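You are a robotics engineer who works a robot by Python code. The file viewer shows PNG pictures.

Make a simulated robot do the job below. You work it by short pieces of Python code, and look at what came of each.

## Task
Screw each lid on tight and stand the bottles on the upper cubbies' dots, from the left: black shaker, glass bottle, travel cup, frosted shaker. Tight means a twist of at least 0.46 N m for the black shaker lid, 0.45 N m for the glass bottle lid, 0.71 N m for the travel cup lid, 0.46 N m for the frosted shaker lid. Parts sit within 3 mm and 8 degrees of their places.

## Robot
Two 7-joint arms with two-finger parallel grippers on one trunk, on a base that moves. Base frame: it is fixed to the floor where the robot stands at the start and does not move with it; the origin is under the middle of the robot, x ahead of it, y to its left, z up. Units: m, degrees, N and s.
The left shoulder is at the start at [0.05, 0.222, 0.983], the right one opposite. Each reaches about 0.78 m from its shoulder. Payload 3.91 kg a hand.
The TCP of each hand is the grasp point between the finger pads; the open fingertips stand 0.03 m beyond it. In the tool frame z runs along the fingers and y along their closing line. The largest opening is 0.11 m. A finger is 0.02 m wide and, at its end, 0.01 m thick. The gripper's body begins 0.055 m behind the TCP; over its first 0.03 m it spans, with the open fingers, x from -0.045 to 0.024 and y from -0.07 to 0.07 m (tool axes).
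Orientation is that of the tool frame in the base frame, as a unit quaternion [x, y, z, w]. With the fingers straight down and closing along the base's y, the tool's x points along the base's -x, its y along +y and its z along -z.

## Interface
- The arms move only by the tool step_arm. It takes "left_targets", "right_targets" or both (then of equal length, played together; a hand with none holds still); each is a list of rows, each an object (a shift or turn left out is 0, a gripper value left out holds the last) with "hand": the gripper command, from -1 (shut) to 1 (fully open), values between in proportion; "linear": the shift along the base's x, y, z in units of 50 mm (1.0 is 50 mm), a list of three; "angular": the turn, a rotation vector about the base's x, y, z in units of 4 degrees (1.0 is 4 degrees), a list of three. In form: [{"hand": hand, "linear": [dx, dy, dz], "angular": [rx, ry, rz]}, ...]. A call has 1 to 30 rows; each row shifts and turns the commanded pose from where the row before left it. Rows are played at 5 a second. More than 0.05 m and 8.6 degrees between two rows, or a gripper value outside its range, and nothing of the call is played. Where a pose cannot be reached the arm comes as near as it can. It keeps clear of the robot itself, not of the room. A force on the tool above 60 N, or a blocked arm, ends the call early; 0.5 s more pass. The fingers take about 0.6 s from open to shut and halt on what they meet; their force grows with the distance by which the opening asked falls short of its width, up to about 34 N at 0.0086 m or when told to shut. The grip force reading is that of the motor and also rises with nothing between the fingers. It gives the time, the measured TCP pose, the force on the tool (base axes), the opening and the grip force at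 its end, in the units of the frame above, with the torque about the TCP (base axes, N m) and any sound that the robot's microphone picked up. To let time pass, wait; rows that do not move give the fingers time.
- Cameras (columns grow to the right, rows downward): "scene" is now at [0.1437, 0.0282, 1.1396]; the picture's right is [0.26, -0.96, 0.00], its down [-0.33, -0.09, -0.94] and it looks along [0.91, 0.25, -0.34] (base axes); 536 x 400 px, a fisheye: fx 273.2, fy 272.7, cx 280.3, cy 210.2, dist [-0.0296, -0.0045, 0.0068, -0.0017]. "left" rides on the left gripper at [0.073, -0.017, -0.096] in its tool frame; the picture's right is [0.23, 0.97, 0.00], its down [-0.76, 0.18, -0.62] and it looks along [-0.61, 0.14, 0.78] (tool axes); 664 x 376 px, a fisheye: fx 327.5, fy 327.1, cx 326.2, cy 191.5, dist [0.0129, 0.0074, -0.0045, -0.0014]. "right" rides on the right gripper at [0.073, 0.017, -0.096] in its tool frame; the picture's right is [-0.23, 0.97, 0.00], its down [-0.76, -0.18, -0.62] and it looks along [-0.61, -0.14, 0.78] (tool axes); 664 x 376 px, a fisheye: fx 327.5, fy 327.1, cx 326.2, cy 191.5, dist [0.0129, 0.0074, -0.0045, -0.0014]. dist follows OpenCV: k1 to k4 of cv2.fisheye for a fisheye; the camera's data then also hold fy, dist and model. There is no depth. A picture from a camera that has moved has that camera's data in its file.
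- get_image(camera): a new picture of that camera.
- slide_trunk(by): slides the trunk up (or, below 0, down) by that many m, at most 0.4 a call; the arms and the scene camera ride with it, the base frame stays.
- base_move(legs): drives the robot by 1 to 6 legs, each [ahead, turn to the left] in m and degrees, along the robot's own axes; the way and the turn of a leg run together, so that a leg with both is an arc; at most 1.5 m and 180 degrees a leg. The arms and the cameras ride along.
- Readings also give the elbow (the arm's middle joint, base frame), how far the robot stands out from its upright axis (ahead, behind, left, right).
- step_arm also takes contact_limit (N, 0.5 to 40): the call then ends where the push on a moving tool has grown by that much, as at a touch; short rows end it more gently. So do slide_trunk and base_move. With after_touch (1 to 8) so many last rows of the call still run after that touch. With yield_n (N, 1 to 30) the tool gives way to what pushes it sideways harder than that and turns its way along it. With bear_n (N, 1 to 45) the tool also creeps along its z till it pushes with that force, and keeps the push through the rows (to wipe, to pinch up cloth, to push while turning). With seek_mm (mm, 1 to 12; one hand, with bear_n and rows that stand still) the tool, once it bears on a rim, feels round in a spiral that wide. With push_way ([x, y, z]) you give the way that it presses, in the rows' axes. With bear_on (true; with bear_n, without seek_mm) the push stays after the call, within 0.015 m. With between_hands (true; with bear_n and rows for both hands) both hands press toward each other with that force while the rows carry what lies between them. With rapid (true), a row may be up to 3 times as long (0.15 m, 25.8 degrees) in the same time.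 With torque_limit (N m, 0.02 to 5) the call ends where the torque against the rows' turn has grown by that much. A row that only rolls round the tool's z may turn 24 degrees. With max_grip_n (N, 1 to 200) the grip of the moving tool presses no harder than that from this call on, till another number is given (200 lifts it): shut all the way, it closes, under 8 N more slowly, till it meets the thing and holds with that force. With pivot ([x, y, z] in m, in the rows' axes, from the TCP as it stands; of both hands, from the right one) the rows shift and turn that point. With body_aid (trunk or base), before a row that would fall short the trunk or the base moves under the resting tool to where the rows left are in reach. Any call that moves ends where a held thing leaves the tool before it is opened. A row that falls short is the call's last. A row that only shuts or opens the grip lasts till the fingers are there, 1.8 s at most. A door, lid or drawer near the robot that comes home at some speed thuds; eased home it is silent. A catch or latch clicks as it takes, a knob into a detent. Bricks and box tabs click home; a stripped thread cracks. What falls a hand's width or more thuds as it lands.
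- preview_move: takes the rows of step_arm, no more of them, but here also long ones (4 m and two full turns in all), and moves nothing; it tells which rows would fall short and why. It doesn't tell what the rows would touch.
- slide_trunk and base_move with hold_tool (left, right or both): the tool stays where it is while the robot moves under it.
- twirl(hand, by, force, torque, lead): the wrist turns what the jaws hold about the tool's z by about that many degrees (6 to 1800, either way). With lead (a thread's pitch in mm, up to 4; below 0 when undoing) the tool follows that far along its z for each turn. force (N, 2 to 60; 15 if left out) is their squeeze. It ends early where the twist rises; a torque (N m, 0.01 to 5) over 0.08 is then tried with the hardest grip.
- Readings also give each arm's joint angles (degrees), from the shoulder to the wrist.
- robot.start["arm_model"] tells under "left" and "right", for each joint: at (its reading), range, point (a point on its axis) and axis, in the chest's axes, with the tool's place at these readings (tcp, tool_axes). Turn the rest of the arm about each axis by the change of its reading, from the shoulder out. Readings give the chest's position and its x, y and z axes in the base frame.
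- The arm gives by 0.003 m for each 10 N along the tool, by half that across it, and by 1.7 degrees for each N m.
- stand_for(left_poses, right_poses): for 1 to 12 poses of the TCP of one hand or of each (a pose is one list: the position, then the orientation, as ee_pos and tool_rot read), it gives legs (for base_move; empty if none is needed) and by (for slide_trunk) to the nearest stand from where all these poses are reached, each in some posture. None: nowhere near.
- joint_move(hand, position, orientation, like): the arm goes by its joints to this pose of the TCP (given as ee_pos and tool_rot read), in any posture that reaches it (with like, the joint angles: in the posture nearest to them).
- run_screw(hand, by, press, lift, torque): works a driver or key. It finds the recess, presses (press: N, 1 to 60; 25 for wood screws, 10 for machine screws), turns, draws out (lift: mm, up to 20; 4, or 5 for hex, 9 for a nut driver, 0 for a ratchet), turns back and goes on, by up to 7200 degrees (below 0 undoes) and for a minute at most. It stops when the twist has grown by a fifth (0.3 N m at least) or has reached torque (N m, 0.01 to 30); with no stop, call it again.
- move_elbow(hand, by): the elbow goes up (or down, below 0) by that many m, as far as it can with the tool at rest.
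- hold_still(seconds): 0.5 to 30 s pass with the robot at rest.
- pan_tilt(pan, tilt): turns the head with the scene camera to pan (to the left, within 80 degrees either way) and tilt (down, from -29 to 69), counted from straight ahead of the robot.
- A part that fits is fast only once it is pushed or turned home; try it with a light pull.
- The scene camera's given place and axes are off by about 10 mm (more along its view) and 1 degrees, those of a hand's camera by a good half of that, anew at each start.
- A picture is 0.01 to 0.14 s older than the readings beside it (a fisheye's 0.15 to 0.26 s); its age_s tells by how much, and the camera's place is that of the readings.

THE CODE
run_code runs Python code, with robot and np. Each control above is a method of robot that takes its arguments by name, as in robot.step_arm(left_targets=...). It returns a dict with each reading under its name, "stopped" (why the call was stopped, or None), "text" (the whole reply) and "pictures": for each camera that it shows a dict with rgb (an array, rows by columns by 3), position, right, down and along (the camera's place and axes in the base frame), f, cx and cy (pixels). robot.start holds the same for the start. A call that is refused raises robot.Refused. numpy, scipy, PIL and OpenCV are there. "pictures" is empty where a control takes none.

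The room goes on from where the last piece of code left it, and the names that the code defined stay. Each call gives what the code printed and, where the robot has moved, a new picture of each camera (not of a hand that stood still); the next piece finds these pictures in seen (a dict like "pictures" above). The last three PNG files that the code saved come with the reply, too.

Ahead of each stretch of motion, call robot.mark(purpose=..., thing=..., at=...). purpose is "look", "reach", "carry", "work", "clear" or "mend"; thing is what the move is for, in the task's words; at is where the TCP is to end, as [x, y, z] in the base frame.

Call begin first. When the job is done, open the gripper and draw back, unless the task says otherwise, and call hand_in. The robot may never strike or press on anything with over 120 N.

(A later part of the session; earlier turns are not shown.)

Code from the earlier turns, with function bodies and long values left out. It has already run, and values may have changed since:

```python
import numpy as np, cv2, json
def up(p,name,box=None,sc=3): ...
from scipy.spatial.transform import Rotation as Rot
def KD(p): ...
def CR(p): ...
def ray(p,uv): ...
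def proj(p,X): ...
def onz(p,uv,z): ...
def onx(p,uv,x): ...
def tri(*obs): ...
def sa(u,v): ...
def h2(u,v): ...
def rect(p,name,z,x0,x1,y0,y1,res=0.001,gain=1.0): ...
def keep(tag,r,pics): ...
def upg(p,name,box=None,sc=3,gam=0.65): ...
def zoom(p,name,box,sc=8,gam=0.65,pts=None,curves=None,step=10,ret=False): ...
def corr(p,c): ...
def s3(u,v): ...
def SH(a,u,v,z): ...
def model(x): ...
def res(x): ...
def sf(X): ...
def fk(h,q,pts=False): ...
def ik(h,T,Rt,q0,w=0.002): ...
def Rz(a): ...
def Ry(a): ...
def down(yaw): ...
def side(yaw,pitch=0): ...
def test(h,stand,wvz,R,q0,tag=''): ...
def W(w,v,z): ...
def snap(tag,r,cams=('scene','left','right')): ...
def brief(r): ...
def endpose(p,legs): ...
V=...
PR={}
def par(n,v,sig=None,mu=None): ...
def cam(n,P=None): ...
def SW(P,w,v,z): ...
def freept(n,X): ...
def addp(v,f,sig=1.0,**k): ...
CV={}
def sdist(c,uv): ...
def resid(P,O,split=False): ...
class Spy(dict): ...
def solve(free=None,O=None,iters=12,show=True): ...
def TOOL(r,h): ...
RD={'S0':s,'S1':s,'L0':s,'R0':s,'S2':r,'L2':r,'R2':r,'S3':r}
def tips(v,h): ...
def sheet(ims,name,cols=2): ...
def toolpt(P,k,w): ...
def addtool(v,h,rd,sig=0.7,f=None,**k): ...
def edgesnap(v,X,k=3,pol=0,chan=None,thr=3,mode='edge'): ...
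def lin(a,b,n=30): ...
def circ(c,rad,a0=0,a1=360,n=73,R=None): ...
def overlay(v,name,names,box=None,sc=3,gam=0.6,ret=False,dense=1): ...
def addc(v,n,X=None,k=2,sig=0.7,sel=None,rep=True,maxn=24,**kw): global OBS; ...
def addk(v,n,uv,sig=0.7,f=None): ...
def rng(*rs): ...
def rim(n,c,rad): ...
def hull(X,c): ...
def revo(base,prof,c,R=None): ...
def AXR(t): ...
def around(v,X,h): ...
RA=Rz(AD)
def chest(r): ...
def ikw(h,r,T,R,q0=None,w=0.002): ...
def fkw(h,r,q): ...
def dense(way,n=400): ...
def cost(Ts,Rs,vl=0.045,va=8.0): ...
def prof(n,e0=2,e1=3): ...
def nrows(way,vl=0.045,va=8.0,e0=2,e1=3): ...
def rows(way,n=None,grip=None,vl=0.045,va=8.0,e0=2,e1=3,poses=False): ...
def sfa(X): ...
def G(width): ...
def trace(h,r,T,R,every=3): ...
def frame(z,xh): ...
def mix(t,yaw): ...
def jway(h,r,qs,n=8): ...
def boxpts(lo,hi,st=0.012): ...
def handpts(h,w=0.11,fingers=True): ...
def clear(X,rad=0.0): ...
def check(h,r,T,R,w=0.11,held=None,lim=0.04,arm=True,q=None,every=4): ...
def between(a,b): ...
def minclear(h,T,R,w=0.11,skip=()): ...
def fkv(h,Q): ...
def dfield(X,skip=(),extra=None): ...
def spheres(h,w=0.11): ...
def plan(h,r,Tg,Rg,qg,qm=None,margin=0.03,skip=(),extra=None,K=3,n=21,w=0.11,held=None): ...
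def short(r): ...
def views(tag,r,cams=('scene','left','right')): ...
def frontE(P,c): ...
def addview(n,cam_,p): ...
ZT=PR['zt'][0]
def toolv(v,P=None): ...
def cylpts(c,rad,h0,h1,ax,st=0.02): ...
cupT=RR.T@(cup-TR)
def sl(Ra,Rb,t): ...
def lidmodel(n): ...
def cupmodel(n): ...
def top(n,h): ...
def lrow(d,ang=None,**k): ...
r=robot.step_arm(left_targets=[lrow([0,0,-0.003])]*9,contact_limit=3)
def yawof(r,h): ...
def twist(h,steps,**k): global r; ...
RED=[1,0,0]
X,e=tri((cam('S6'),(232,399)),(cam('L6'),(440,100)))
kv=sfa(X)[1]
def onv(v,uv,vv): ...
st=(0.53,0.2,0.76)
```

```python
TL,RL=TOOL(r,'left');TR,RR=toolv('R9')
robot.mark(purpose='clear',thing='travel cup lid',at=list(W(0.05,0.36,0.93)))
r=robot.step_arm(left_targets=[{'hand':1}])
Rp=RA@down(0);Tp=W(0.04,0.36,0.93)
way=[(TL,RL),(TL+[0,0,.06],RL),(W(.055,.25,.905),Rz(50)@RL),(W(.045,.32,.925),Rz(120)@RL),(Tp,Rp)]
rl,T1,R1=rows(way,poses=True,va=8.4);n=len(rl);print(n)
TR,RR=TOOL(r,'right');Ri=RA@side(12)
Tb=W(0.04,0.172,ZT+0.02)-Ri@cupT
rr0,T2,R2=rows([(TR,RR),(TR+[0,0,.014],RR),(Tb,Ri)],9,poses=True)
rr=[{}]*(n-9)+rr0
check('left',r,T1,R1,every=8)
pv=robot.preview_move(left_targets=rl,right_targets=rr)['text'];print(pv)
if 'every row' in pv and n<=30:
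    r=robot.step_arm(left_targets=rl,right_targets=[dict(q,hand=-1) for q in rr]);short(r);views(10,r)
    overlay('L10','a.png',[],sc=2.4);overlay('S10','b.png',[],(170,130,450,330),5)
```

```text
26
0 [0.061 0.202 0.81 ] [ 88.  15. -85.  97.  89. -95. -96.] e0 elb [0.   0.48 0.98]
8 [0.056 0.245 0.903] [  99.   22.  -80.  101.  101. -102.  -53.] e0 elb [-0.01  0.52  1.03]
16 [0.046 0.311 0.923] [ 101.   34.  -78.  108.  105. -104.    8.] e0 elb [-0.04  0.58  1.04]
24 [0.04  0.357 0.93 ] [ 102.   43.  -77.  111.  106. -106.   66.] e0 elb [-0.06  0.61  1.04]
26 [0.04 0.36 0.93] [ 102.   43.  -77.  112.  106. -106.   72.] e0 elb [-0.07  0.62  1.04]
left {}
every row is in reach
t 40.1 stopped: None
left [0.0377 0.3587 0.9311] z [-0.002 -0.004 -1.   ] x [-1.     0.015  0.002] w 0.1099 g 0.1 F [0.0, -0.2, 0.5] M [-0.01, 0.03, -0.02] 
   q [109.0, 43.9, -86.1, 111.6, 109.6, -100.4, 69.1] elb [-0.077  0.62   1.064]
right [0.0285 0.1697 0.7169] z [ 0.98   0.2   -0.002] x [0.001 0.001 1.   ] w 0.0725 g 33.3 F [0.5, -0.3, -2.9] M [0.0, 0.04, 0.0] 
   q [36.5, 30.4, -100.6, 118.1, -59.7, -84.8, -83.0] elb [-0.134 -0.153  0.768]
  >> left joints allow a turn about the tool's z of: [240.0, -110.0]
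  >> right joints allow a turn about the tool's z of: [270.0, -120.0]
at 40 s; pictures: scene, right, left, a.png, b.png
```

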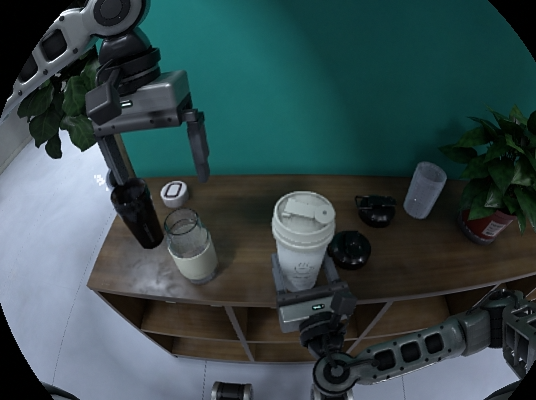

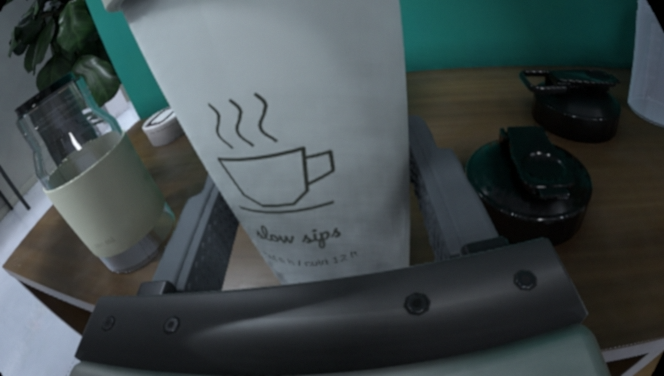

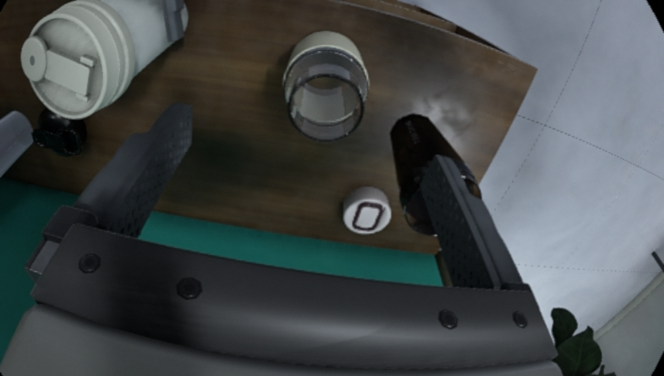

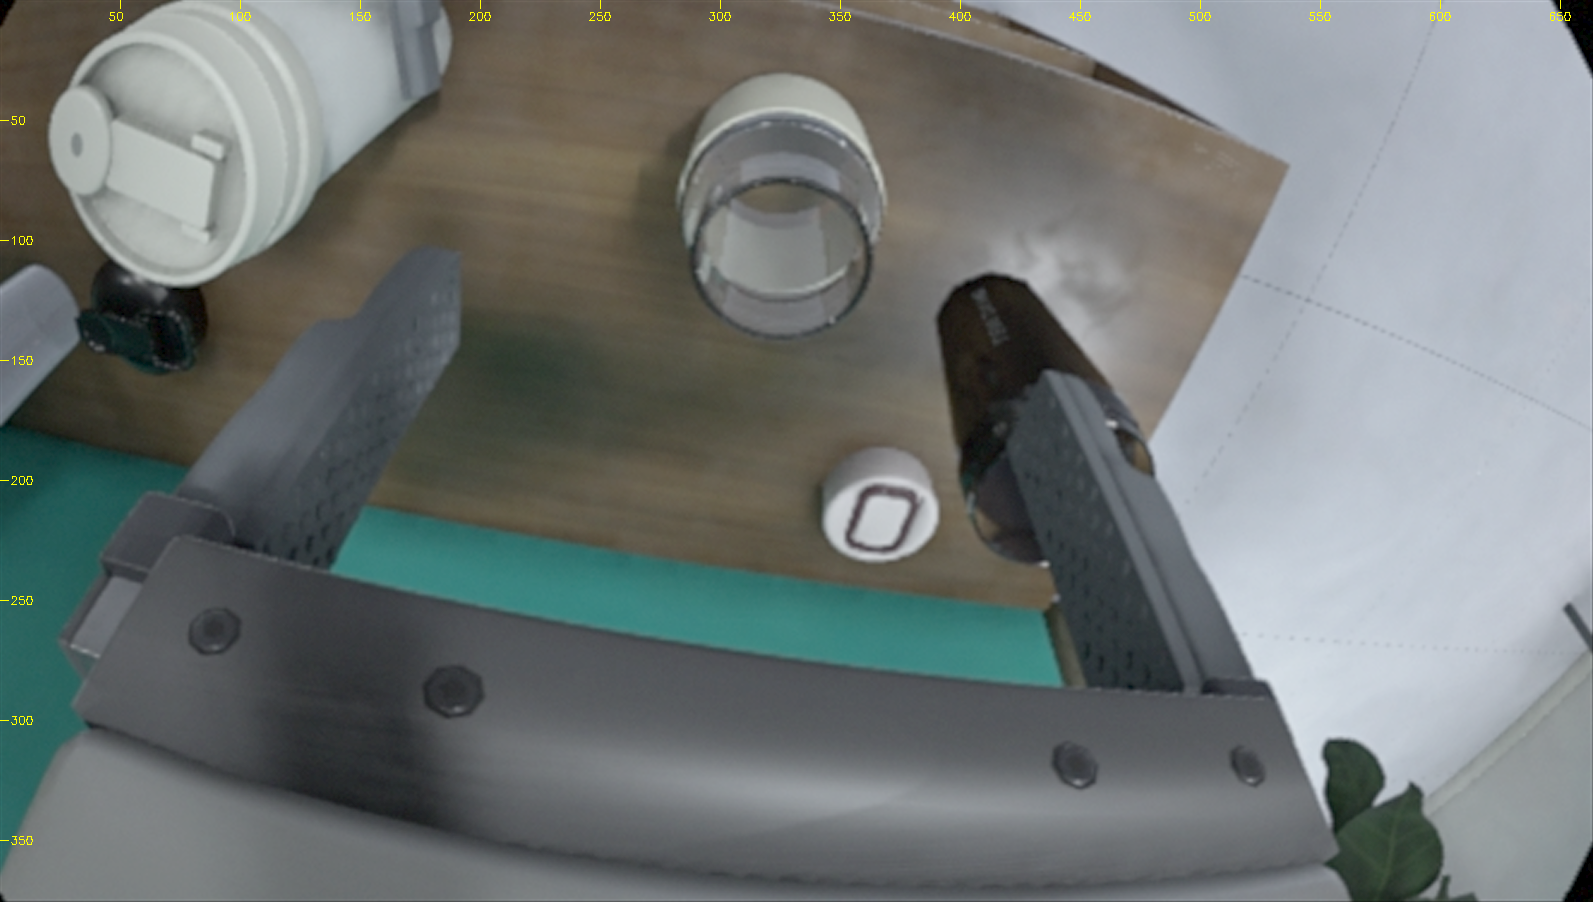

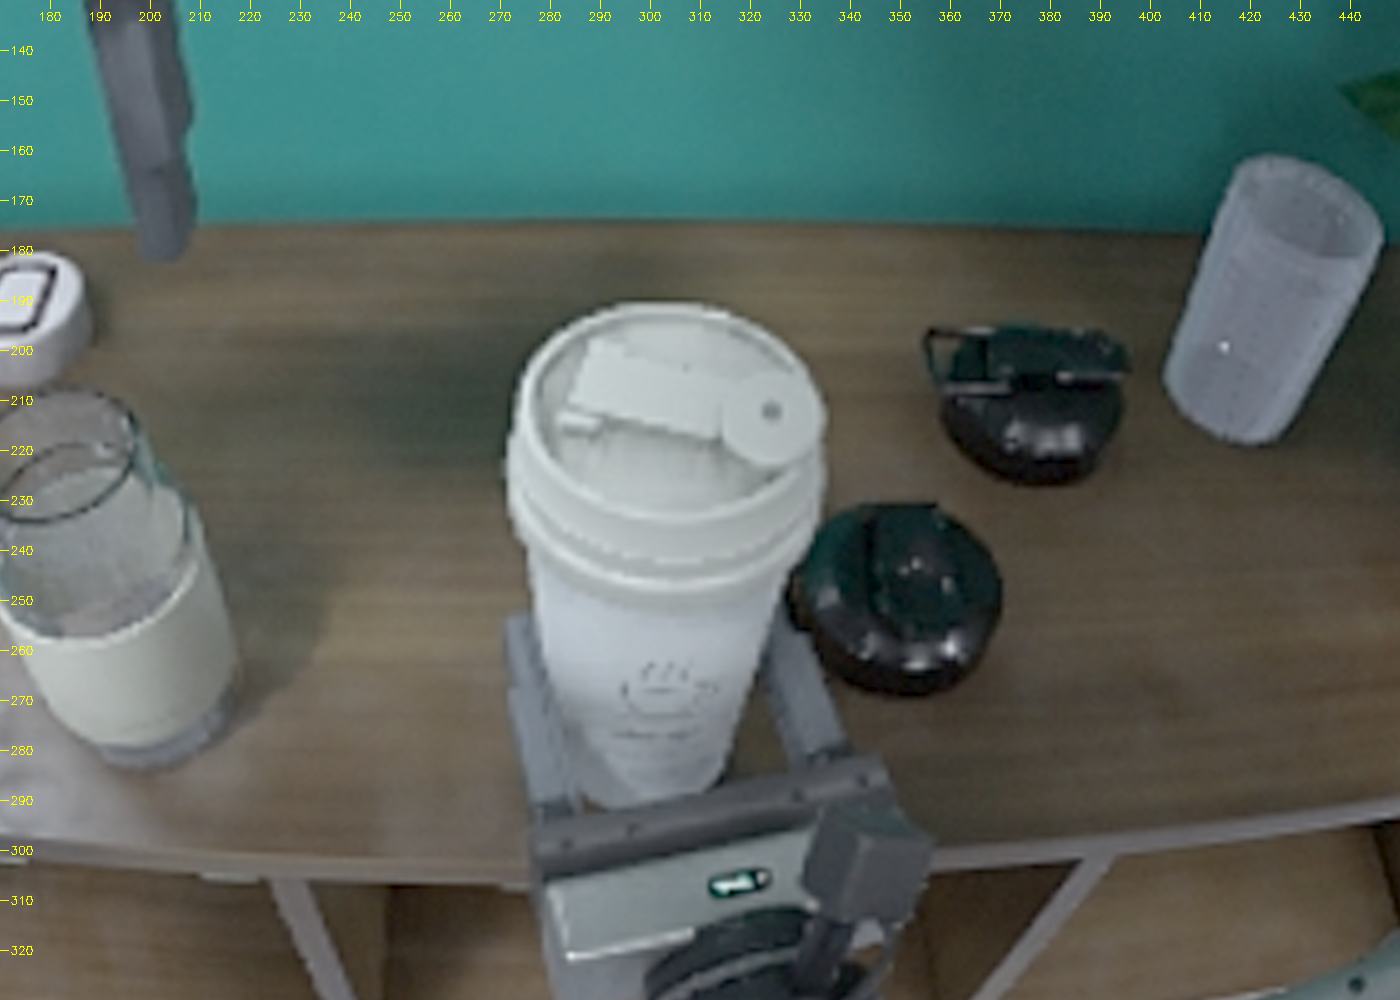

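```python
robot.mark(purpose='carry',thing='travel cup',at=list(W(0.142,0.217,0.423)))
r=robot.base_move(legs=[[-0.15,0]]);short(r);print(sfa(r['chest position']),r['robot x, y, heading'])
if r['stopped'] is None and sfa(r['right_ee_pos'])[0]<-0.108:
    r=robot.slide_trunk(by=-0.22);short(r);print(sfa(r['chest position']),r['trunk travel left (down, up)'],r['stands out'])
views(11,r)
overlay('S11','a.png',['ring1','ring2','ring3','ring4','under','leftE','back'],sc=3);overlay('R11','b.png',['ring1','ring2','ring3','ring4','under'],sc=2.4);overlay('L11','c.png',['ring1','ring2','ring3','ring4','under'],sc=2.4)
```

```text
t 41.6 stopped: None
left [-0.1097  0.3575  0.9318] z [-0.004 -0.001 -1.   ] x [-1.     0.021  0.004] w 0.1099 g 0.1 F [0.3, -0.3, 0.3] M [0.01, -0.02, 0.01] 
   q [109.1, 43.9, -86.1, 111.5, 109.6, -100.4, 68.9] elb [-0.223  0.616  1.064]
right [-0.1197  0.1684  0.7167] z [ 0.979  0.204 -0.003] x [ 0.003 -0.     1.   ] w 0.0725 g 33.6 F [-0.3, -0.1, -2.5] M [-0.02, 0.0, 0.01] 
   q [36.5, 30.4, -100.7, 118.1, -59.7, -84.7, -82.9] elb [-0.283 -0.152  0.769]
[-0.4892  0.2045  0.9864] [0.0146, 0.2128, 13.5]
t 43.5 stopped: None
left [-0.1107  0.3578  0.8176] z [-0.004 -0.001 -1.   ] x [-1.     0.021  0.004] w 0.1099 g 0.1 F [0.8, 0.8, 0.1] M [0.02, 0.03, 0.03] 
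   q [109.4, 43.9, -86.3, 111.5, 109.8, -100.4, 68.9] elb [-0.226  0.618  0.951]
right [-0.1188  0.1689  0.6029] z [ 0.98   0.201 -0.002] x [0.001 0.003 1.   ] w 0.0725 g 33.8 F [0.7, 0.2, -2.9] M [-0.01, 0.07, 0.02] 
   q [36.6, 30.5, -100.6, 118.3, -59.5, -84.8, -83.1] elb [-0.284 -0.154  0.656]
  >> right hand out of reach, approached as far as the arm can: row 1 (row 1: the arm would meet the robot's body; short by 0.106 m and 0.0 degrees)
[-0.4906  0.2037  0.8721] [-0.114, 0.369] [0.425, 0.293, 0.474, 0.417]
at 44 s; pictures: scene, right, left, a.png, b.png, c.png
```

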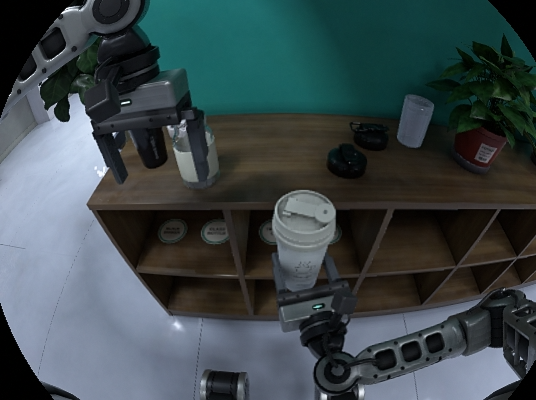

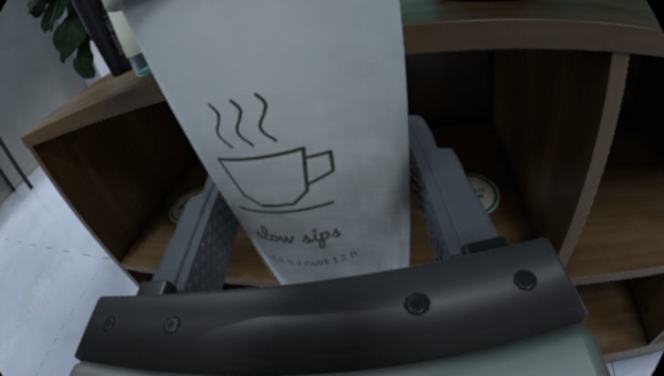

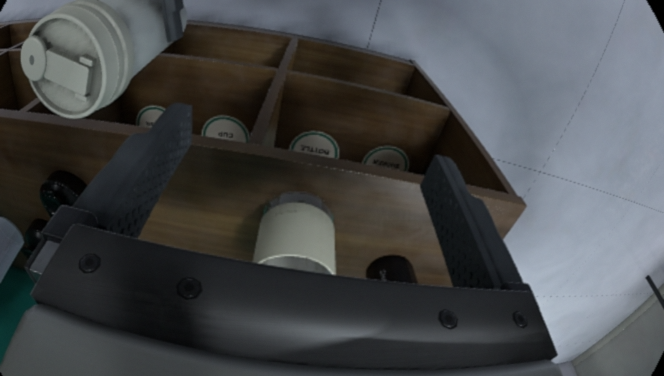

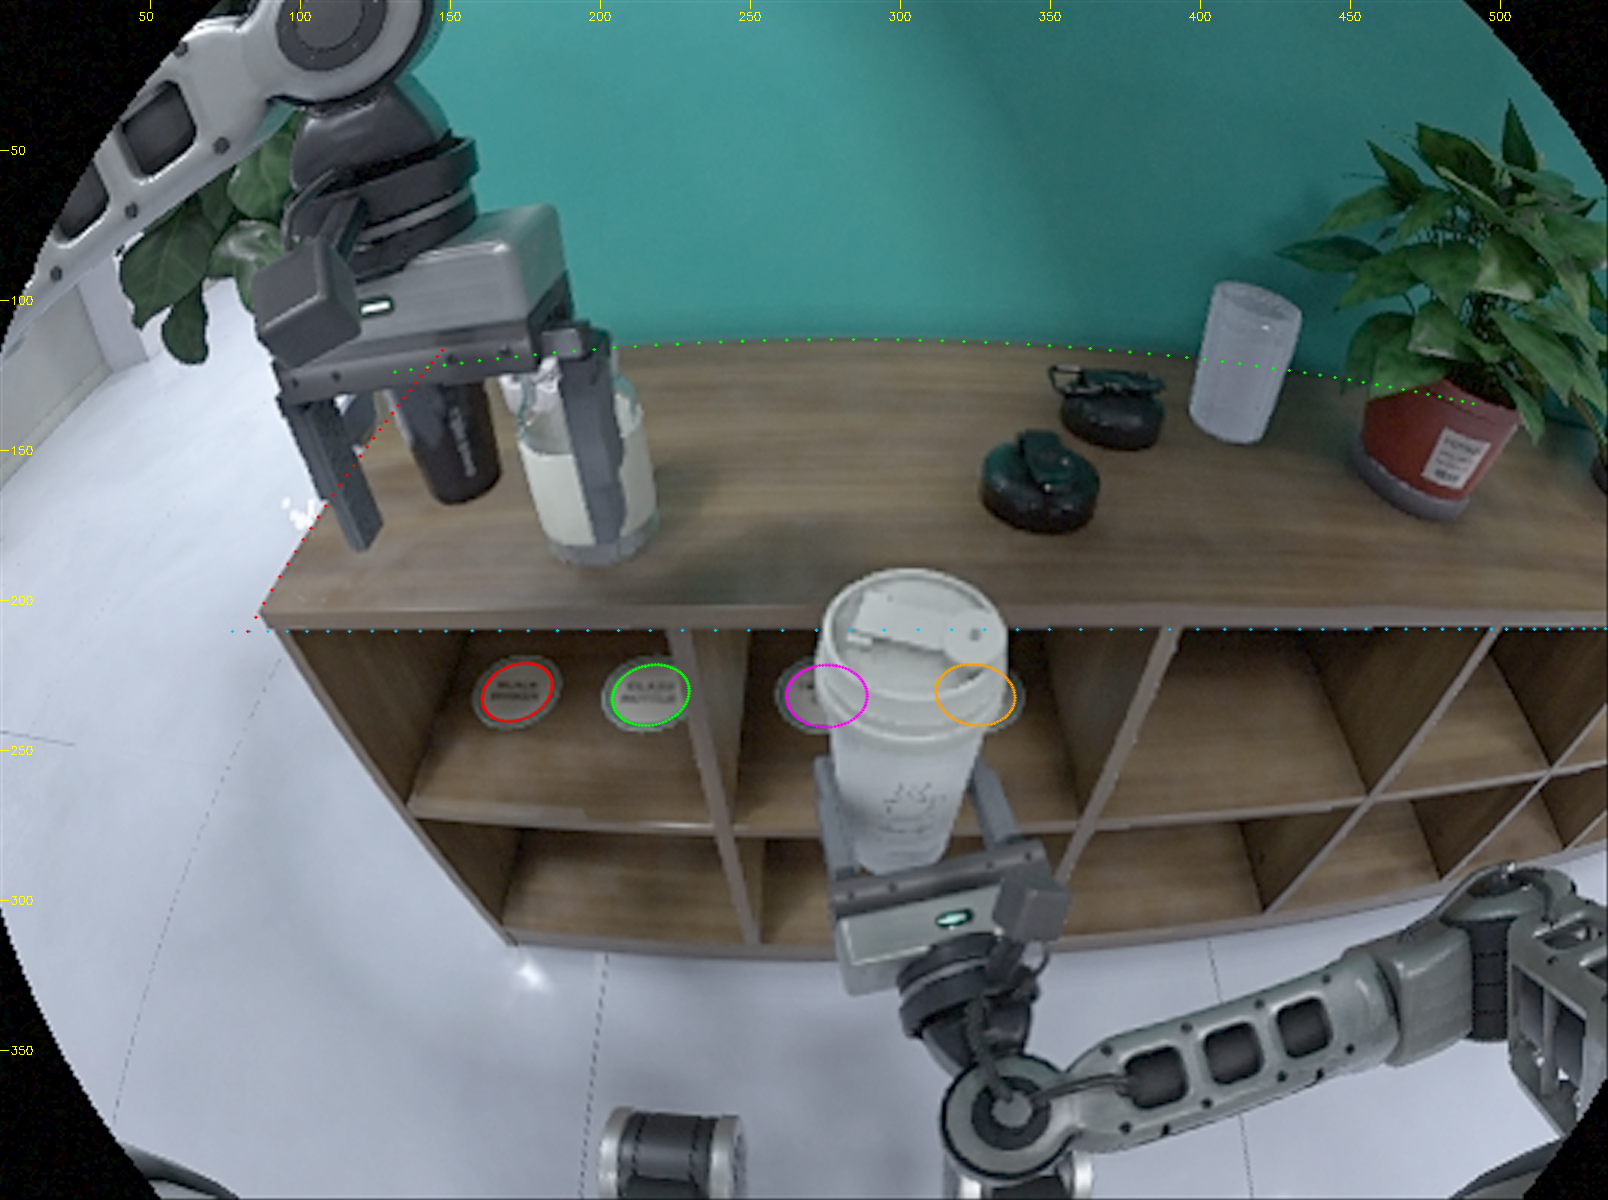

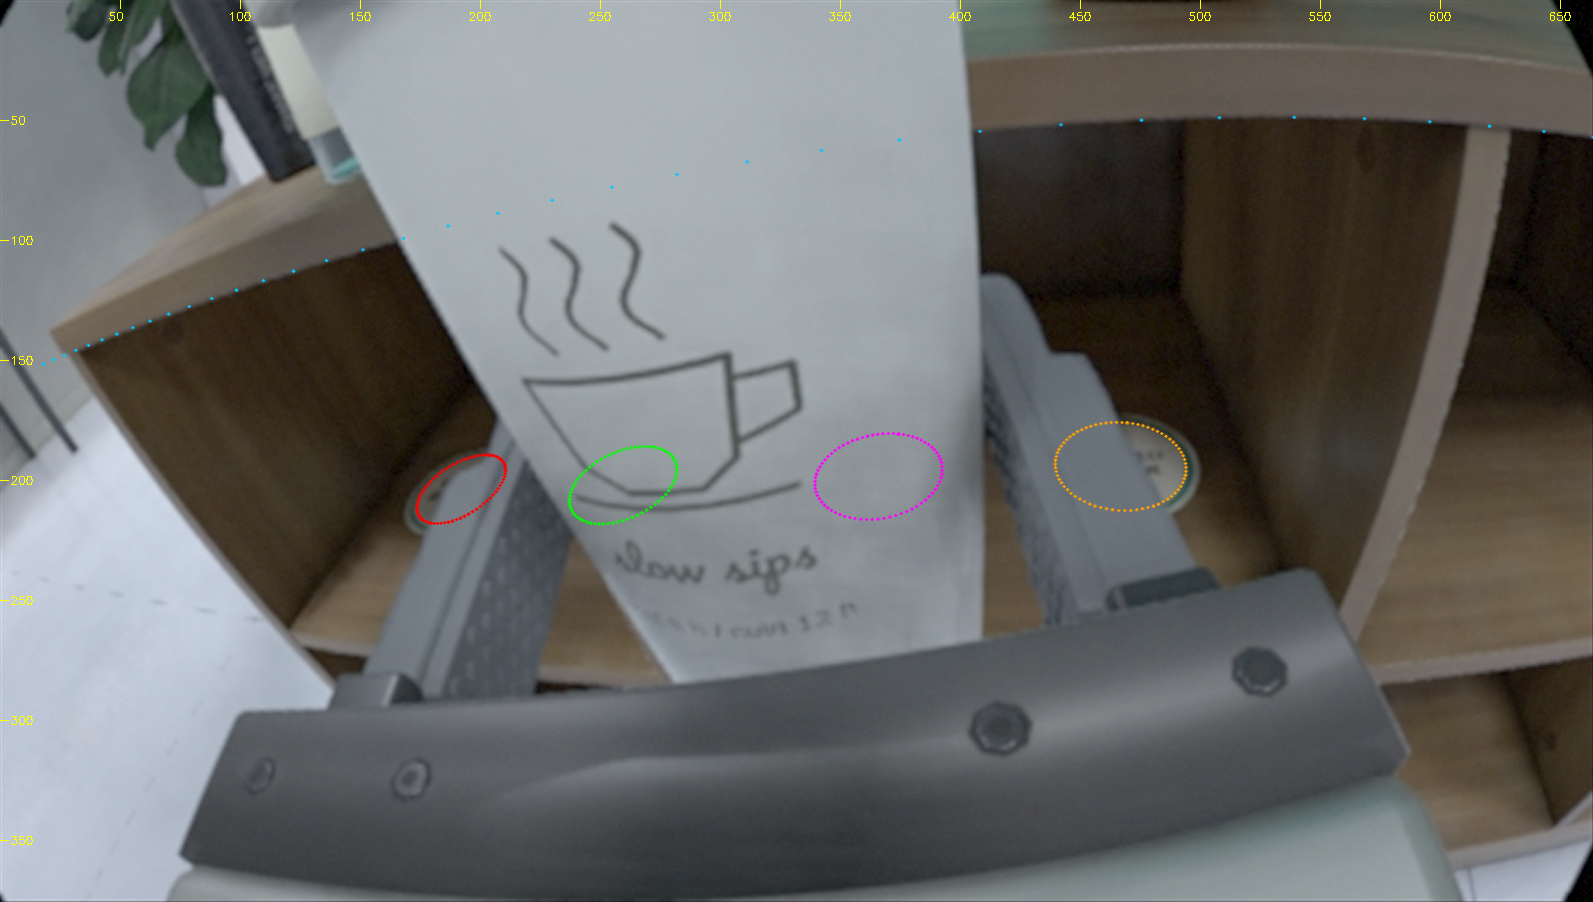

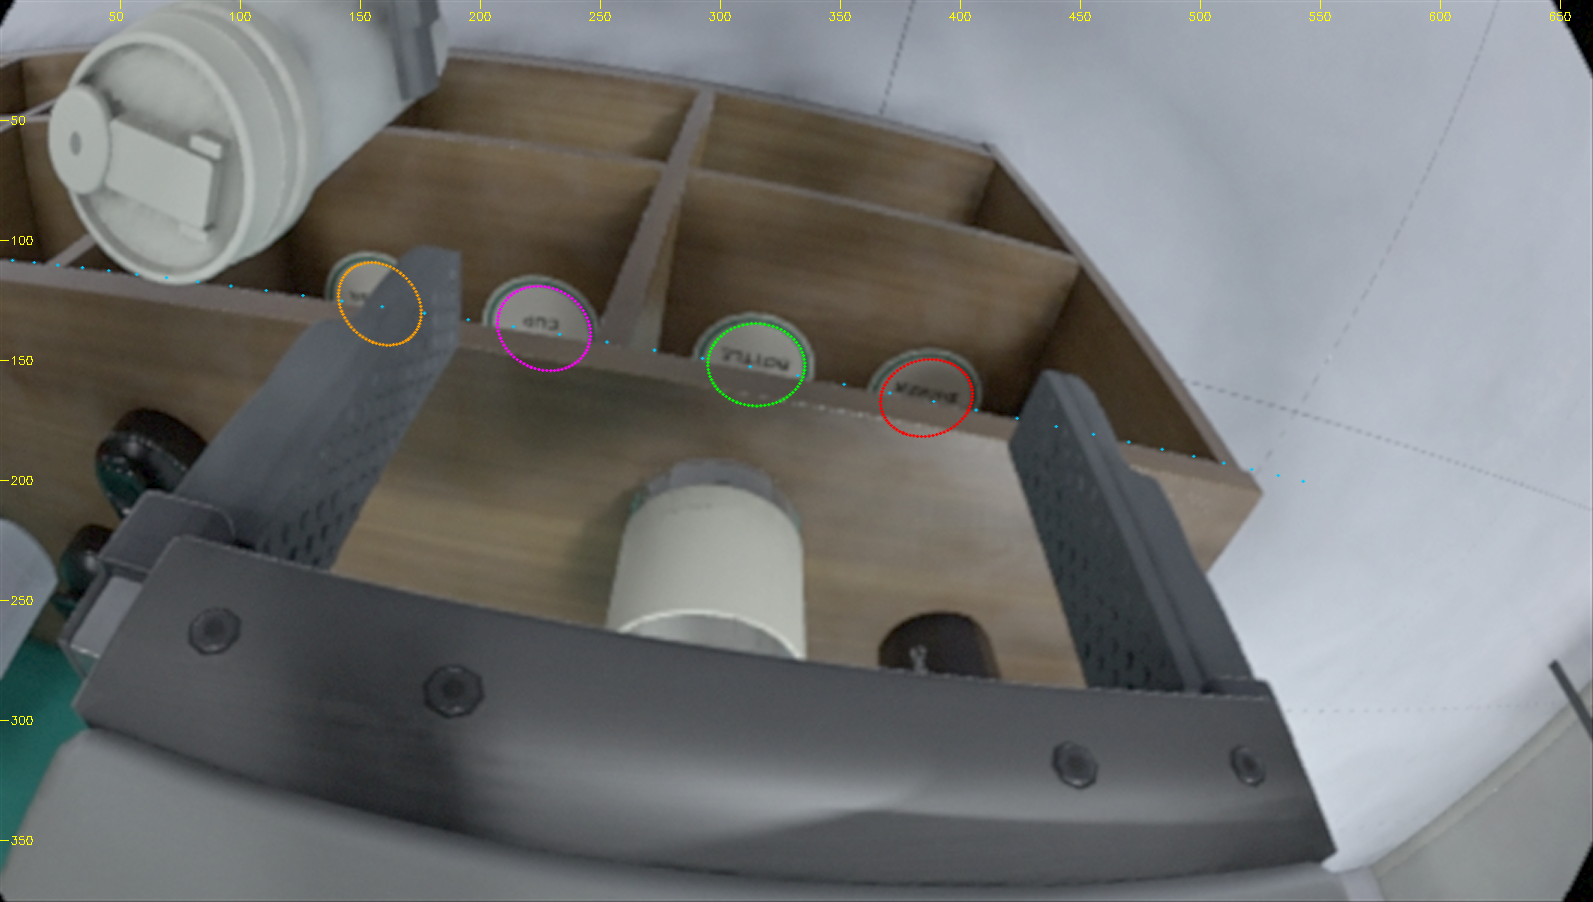

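```python
for v,uv in(('S6',(232,382)),('S11',(224,370)),('S11',(224,395))):
    print(v,[ (onv(v,uv,vv)-sfa(RD[v]['chest position'])*[1,1,0]).round(3) for vv in(0.31,0.326,0.34)])
TR,RR=TOOL(r,'right')
def pv1(h,way,**k):
    out=robot.preview_move(**{h+'_targets':rows(way,**k)[:30]})['text'];return out
for w_,v_,z_,yaw in[(-0.07,0.17,0.47,12),(-0.07,0.17,0.50,12),(-0.07,0.17,0.53,12),(-0.07,0.2,0.47,0),(-0.07,0.13,0.47,30),(-0.119,0.169,0.55,12),(-0.119,0.169,0.52,12),(0.0,0.19,0.47,12)]:
    print(w_,v_,z_,yaw,pv1('right',[(TR,RR),(W(w_,v_,0.6),RA@side(yaw)),(W(w_,v_,z_),RA@side(yaw))]))
def pose7(T,R): return [float(a) for a in np.r_[T,Rot.from_matrix(R).as_quat()]]
o=robot.stand_for(right_poses=[pose7(W(-0.07,0.172,0.46),Ri),pose7(W(0.03,0.193,0.45),Ri),pose7(W(0.142,0.217,0.42),Ri)]);print(o['text'])
```

```text
S6 [array([0.199, 0.107, 0.495]), array([0.21 , 0.123, 0.402]), array([0.22 , 0.137, 0.32 ])]
S11 [array([0.211, 0.106, 0.477]), array([0.224, 0.122, 0.398]), array([0.236, 0.136, 0.329])]
S11 [array([0.162, 0.106, 0.462]), array([0.167, 0.122, 0.381]), array([0.172, 0.136, 0.31 ])]
-0.07 0.17 0.47 12 right hand would fall short: row 3, 4, 5, 6, 7 (row 3: the arm would meet the robot's body; short by 0.016 m and 0.0 degrees; no clear posture reaches the last pose from here; it does with the base -0.1 m ahead and 0.0 to the left; it does with the tool turned by [0.0, 0.0, 30.0] degrees about the base axes; with body_aid the robot looks for a place from which the rows are in reach)
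-0.07 0.17 0.5 12 right hand would fall short: row 3, 4, 5 (row 3: the arm would meet the robot's body; short by 0.037 m and 0.0 degrees; no clear posture reaches the last pose from here; it does with the base -0.1 m ahead and 0.0 to the left; it does with the tool turned by [-5.0, 10.0, 11.0] degrees about the base axes; with body_aid the robot looks for a place from which the rows are in reach)
-0.07 0.17 0.53 12 right hand would fall short: row 3, 4, 5 (row 3: the arm would meet the robot's body; short by 0.016 m and 0.0 degrees; no clear posture reaches the last pose from here; it does with the base -0.1 m ahead and 0.0 to the left; it does with the tool turned by [0.0, 0.0, 15.0] degrees about the base axes; with body_aid the robot looks for a place from which the rows are in reach)
-0.07 0.2 0.47 0 right hand would fall short: row 3, 4, 5, 6, 7 (row 3: the arm would meet the robot's body; short by 0.005 m and 1.0 degrees; no clear posture reaches the last pose from here; it does with the base -0.1 m ahead and 0.0 to the left; it does with the tool turned by [0.0, 0.0, 30.0] degrees about the base axes; with body_aid the robot looks for a place from which the rows are in reach)
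-0.07 0.13 0.47 30 every row is in reach
-0.119 0.169 0.55 12 right hand would fall short: row 1, 2 (row 1: the arm would meet the robot's body; short by 0.024 m and 0.0 degrees; no clear posture reaches the last pose from here; it does with the base -0.1 m ahead and 0.0 to the left; it does with the tool turned by [-6.0, 14.0, 0.0] degrees about the base axes; with body_aid the robot looks for a place from which the rows are in reach)
-0.119 0.169 0.52 12 right hand would fall short: row 1, 2, 3 (row 1: the arm would meet the robot's body; short by 0.019 m and 0.0 degrees; no clear posture reaches the last pose from here; it does with the base -0.1 m ahead and 0.0 to the left; it does with the tool turned by [-13.0, 27.0, 0.0] degrees about the base axes; with body_aid the robot looks for a place from which the rows are in reach)
0.0 0.19 0.47 12 every row is in reach
legs: [[0.0, 71.6], [0.2372, 0.0], [0.0, -71.6]]
by: -0.1
at 44 s; pictures: scene
```

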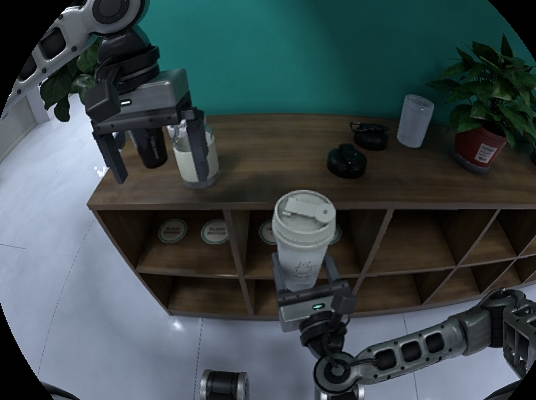

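```python
for w_,v_,z_,yaw in[(-0.10,0.13,0.48,35),(-0.10,0.11,0.48,35),(-0.10,0.09,0.48,35),(-0.10,0.07,0.48,30),(-0.10,0.09,0.46,30),(-0.10,0.12,0.48,42),(-0.10,0.04,0.48,20),(-0.10,0.0,0.48,10),(-0.06,0.07,0.45,5),(-0.03,0.07,0.45,5),(-0.06,0.05,0.45,10)]:
    print(w_,v_,z_,yaw,pv1('right',[(TR,RR),(W(w_,v_,0.6),RA@side(yaw)),(W(w_,v_,z_),RA@side(yaw))])[:130])
```

```text
-0.1 0.13 0.48 35 right hand would fall short: row 5, 6, 7, 8, 9 (row 5: the arm would meet the robot's body; short by 0.006 m and 1.0 degrees; no c
-0.1 0.11 0.48 35 right hand would fall short: row 5, 6, 7, 8, 9 (row 5: the arm would meet the robot's body; short by 0.005 m and 0.0 degrees; no c
-0.1 0.09 0.48 35 every row is in reach
-0.1 0.07 0.48 30 every row is in reach
-0.1 0.09 0.46 30 right hand would fall short: row 4, 5, 6, 7, 8 (row 4: the arm would meet the robot's body; short by 0.014 m and 2.0 degrees; no c
-0.1 0.12 0.48 42 every row is in reach
-0.1 0.04 0.48 20 right hand would fall short: row 6, 7, 8, 9 (row 6: the arm would meet the robot's body; short by 0.031 m and 0.0 degrees; no clea
-0.1 0.0 0.48 10 every row is in reach
-0.06 0.07 0.45 5 right hand would fall short: row 5, 6, 7, 8, 9 (row 5: the arm would meet the robot's body; short by 0.021 m and 0.0 degrees; no c
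-0.03 0.07 0.45 5 right hand would fall short: row 9 (row 9: the arm would meet the robot's body; short by 0.011 m and 0.0 degrees; no clear posture
-0.06 0.05 0.45 10 right hand would fall short: row 5, 6, 7, 8, 9 (row 5: the arm would meet the robot's body; short by 0.012 m and 0.0 degrees; no c
at 44 s; pictures: scene
```

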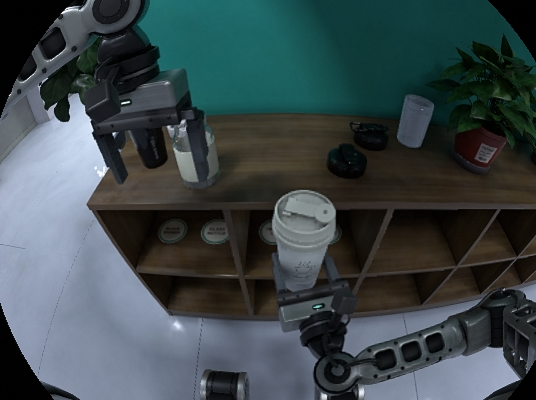

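```python
R35=RA@side(35);T35=W(-0.104,0.07,0.592)
rr=rows([(TR,RR),(T35,R35)],6);pv=robot.preview_move(right_targets=rr)['text'];print(pv)
r=robot.step_arm(right_targets=rr);short(r)
views(12,r,('scene','right'))
r=robot.slide_trunk(by=-0.11);short(r);print(sfa(r['chest position']),r['trunk travel left (down, up)'],r['stands out'])
views(13,r)
overlay('S13','a.png',['ring1','ring2','ring3','ring4','under','leftE','back'],sc=3);overlay('R13','b.png',['ring1','ring2','ring3','ring4','under'],sc=2.4);overlay('L13','c.png',['ring1','ring2','ring3','ring4','under'],sc=2.4)
```

```text
every row is in reach
t 45.8 stopped: None
left [-0.1108  0.3583  0.8168] z [-0.004 -0.001 -1.   ] x [-1.     0.021  0.004] w 0.1099 g 0.1 F [0.0, -0.2, 0.3] M [0.04, 0.01, -0.04] 
   q [109.3, 43.9, -86.3, 111.6, 109.8, -100.3, 68.9] elb [-0.226  0.618  0.951]
right [-0.1052  0.07    0.5922] z [ 0.822  0.57  -0.005] x [0.004 0.004 1.   ] w 0.0725 g 33.6 F [-0.1, 0.1, -2.6] M [0.02, 0.0, -0.01] 
   q [47.6, 60.3, -107.6, 118.9, -80.9, -51.2, -48.2] elb [-0.323 -0.27   0.757]
  >> right joints allow a turn about the tool's z of: [220.0, -120.0]
t 47.6 stopped: None
left [-0.1102  0.3581  0.7083] z [-0.004 -0.001 -1.   ] x [-1.     0.021  0.004] w 0.1099 g 0.1 F [0.1, -0.1, -0.1] M [0.0, -0.02, -0.04] 
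   q [109.1, 44.0, -86.2, 111.5, 109.6, -100.4, 68.8] elb [-0.221  0.616  0.84 ]
right [-0.1052  0.0718  0.4822] z [ 0.821  0.571 -0.006] x [0.003 0.005 1.   ] w 0.0725 g 33.5 F [0.0, -0.2, -2.7] M [-0.04, -0.01, 0.0] 
   q [49.1, 59.9, -109.3, 118.8, -80.6, -51.9, -48.1] elb [-0.318 -0.265  0.649]
[-0.4896  0.2032  0.7626] [-0.004, 0.479] [0.437, 0.293, 0.474, 0.537]
at 48 s; pictures: scene, right, left, a.png, b.png, c.png
```

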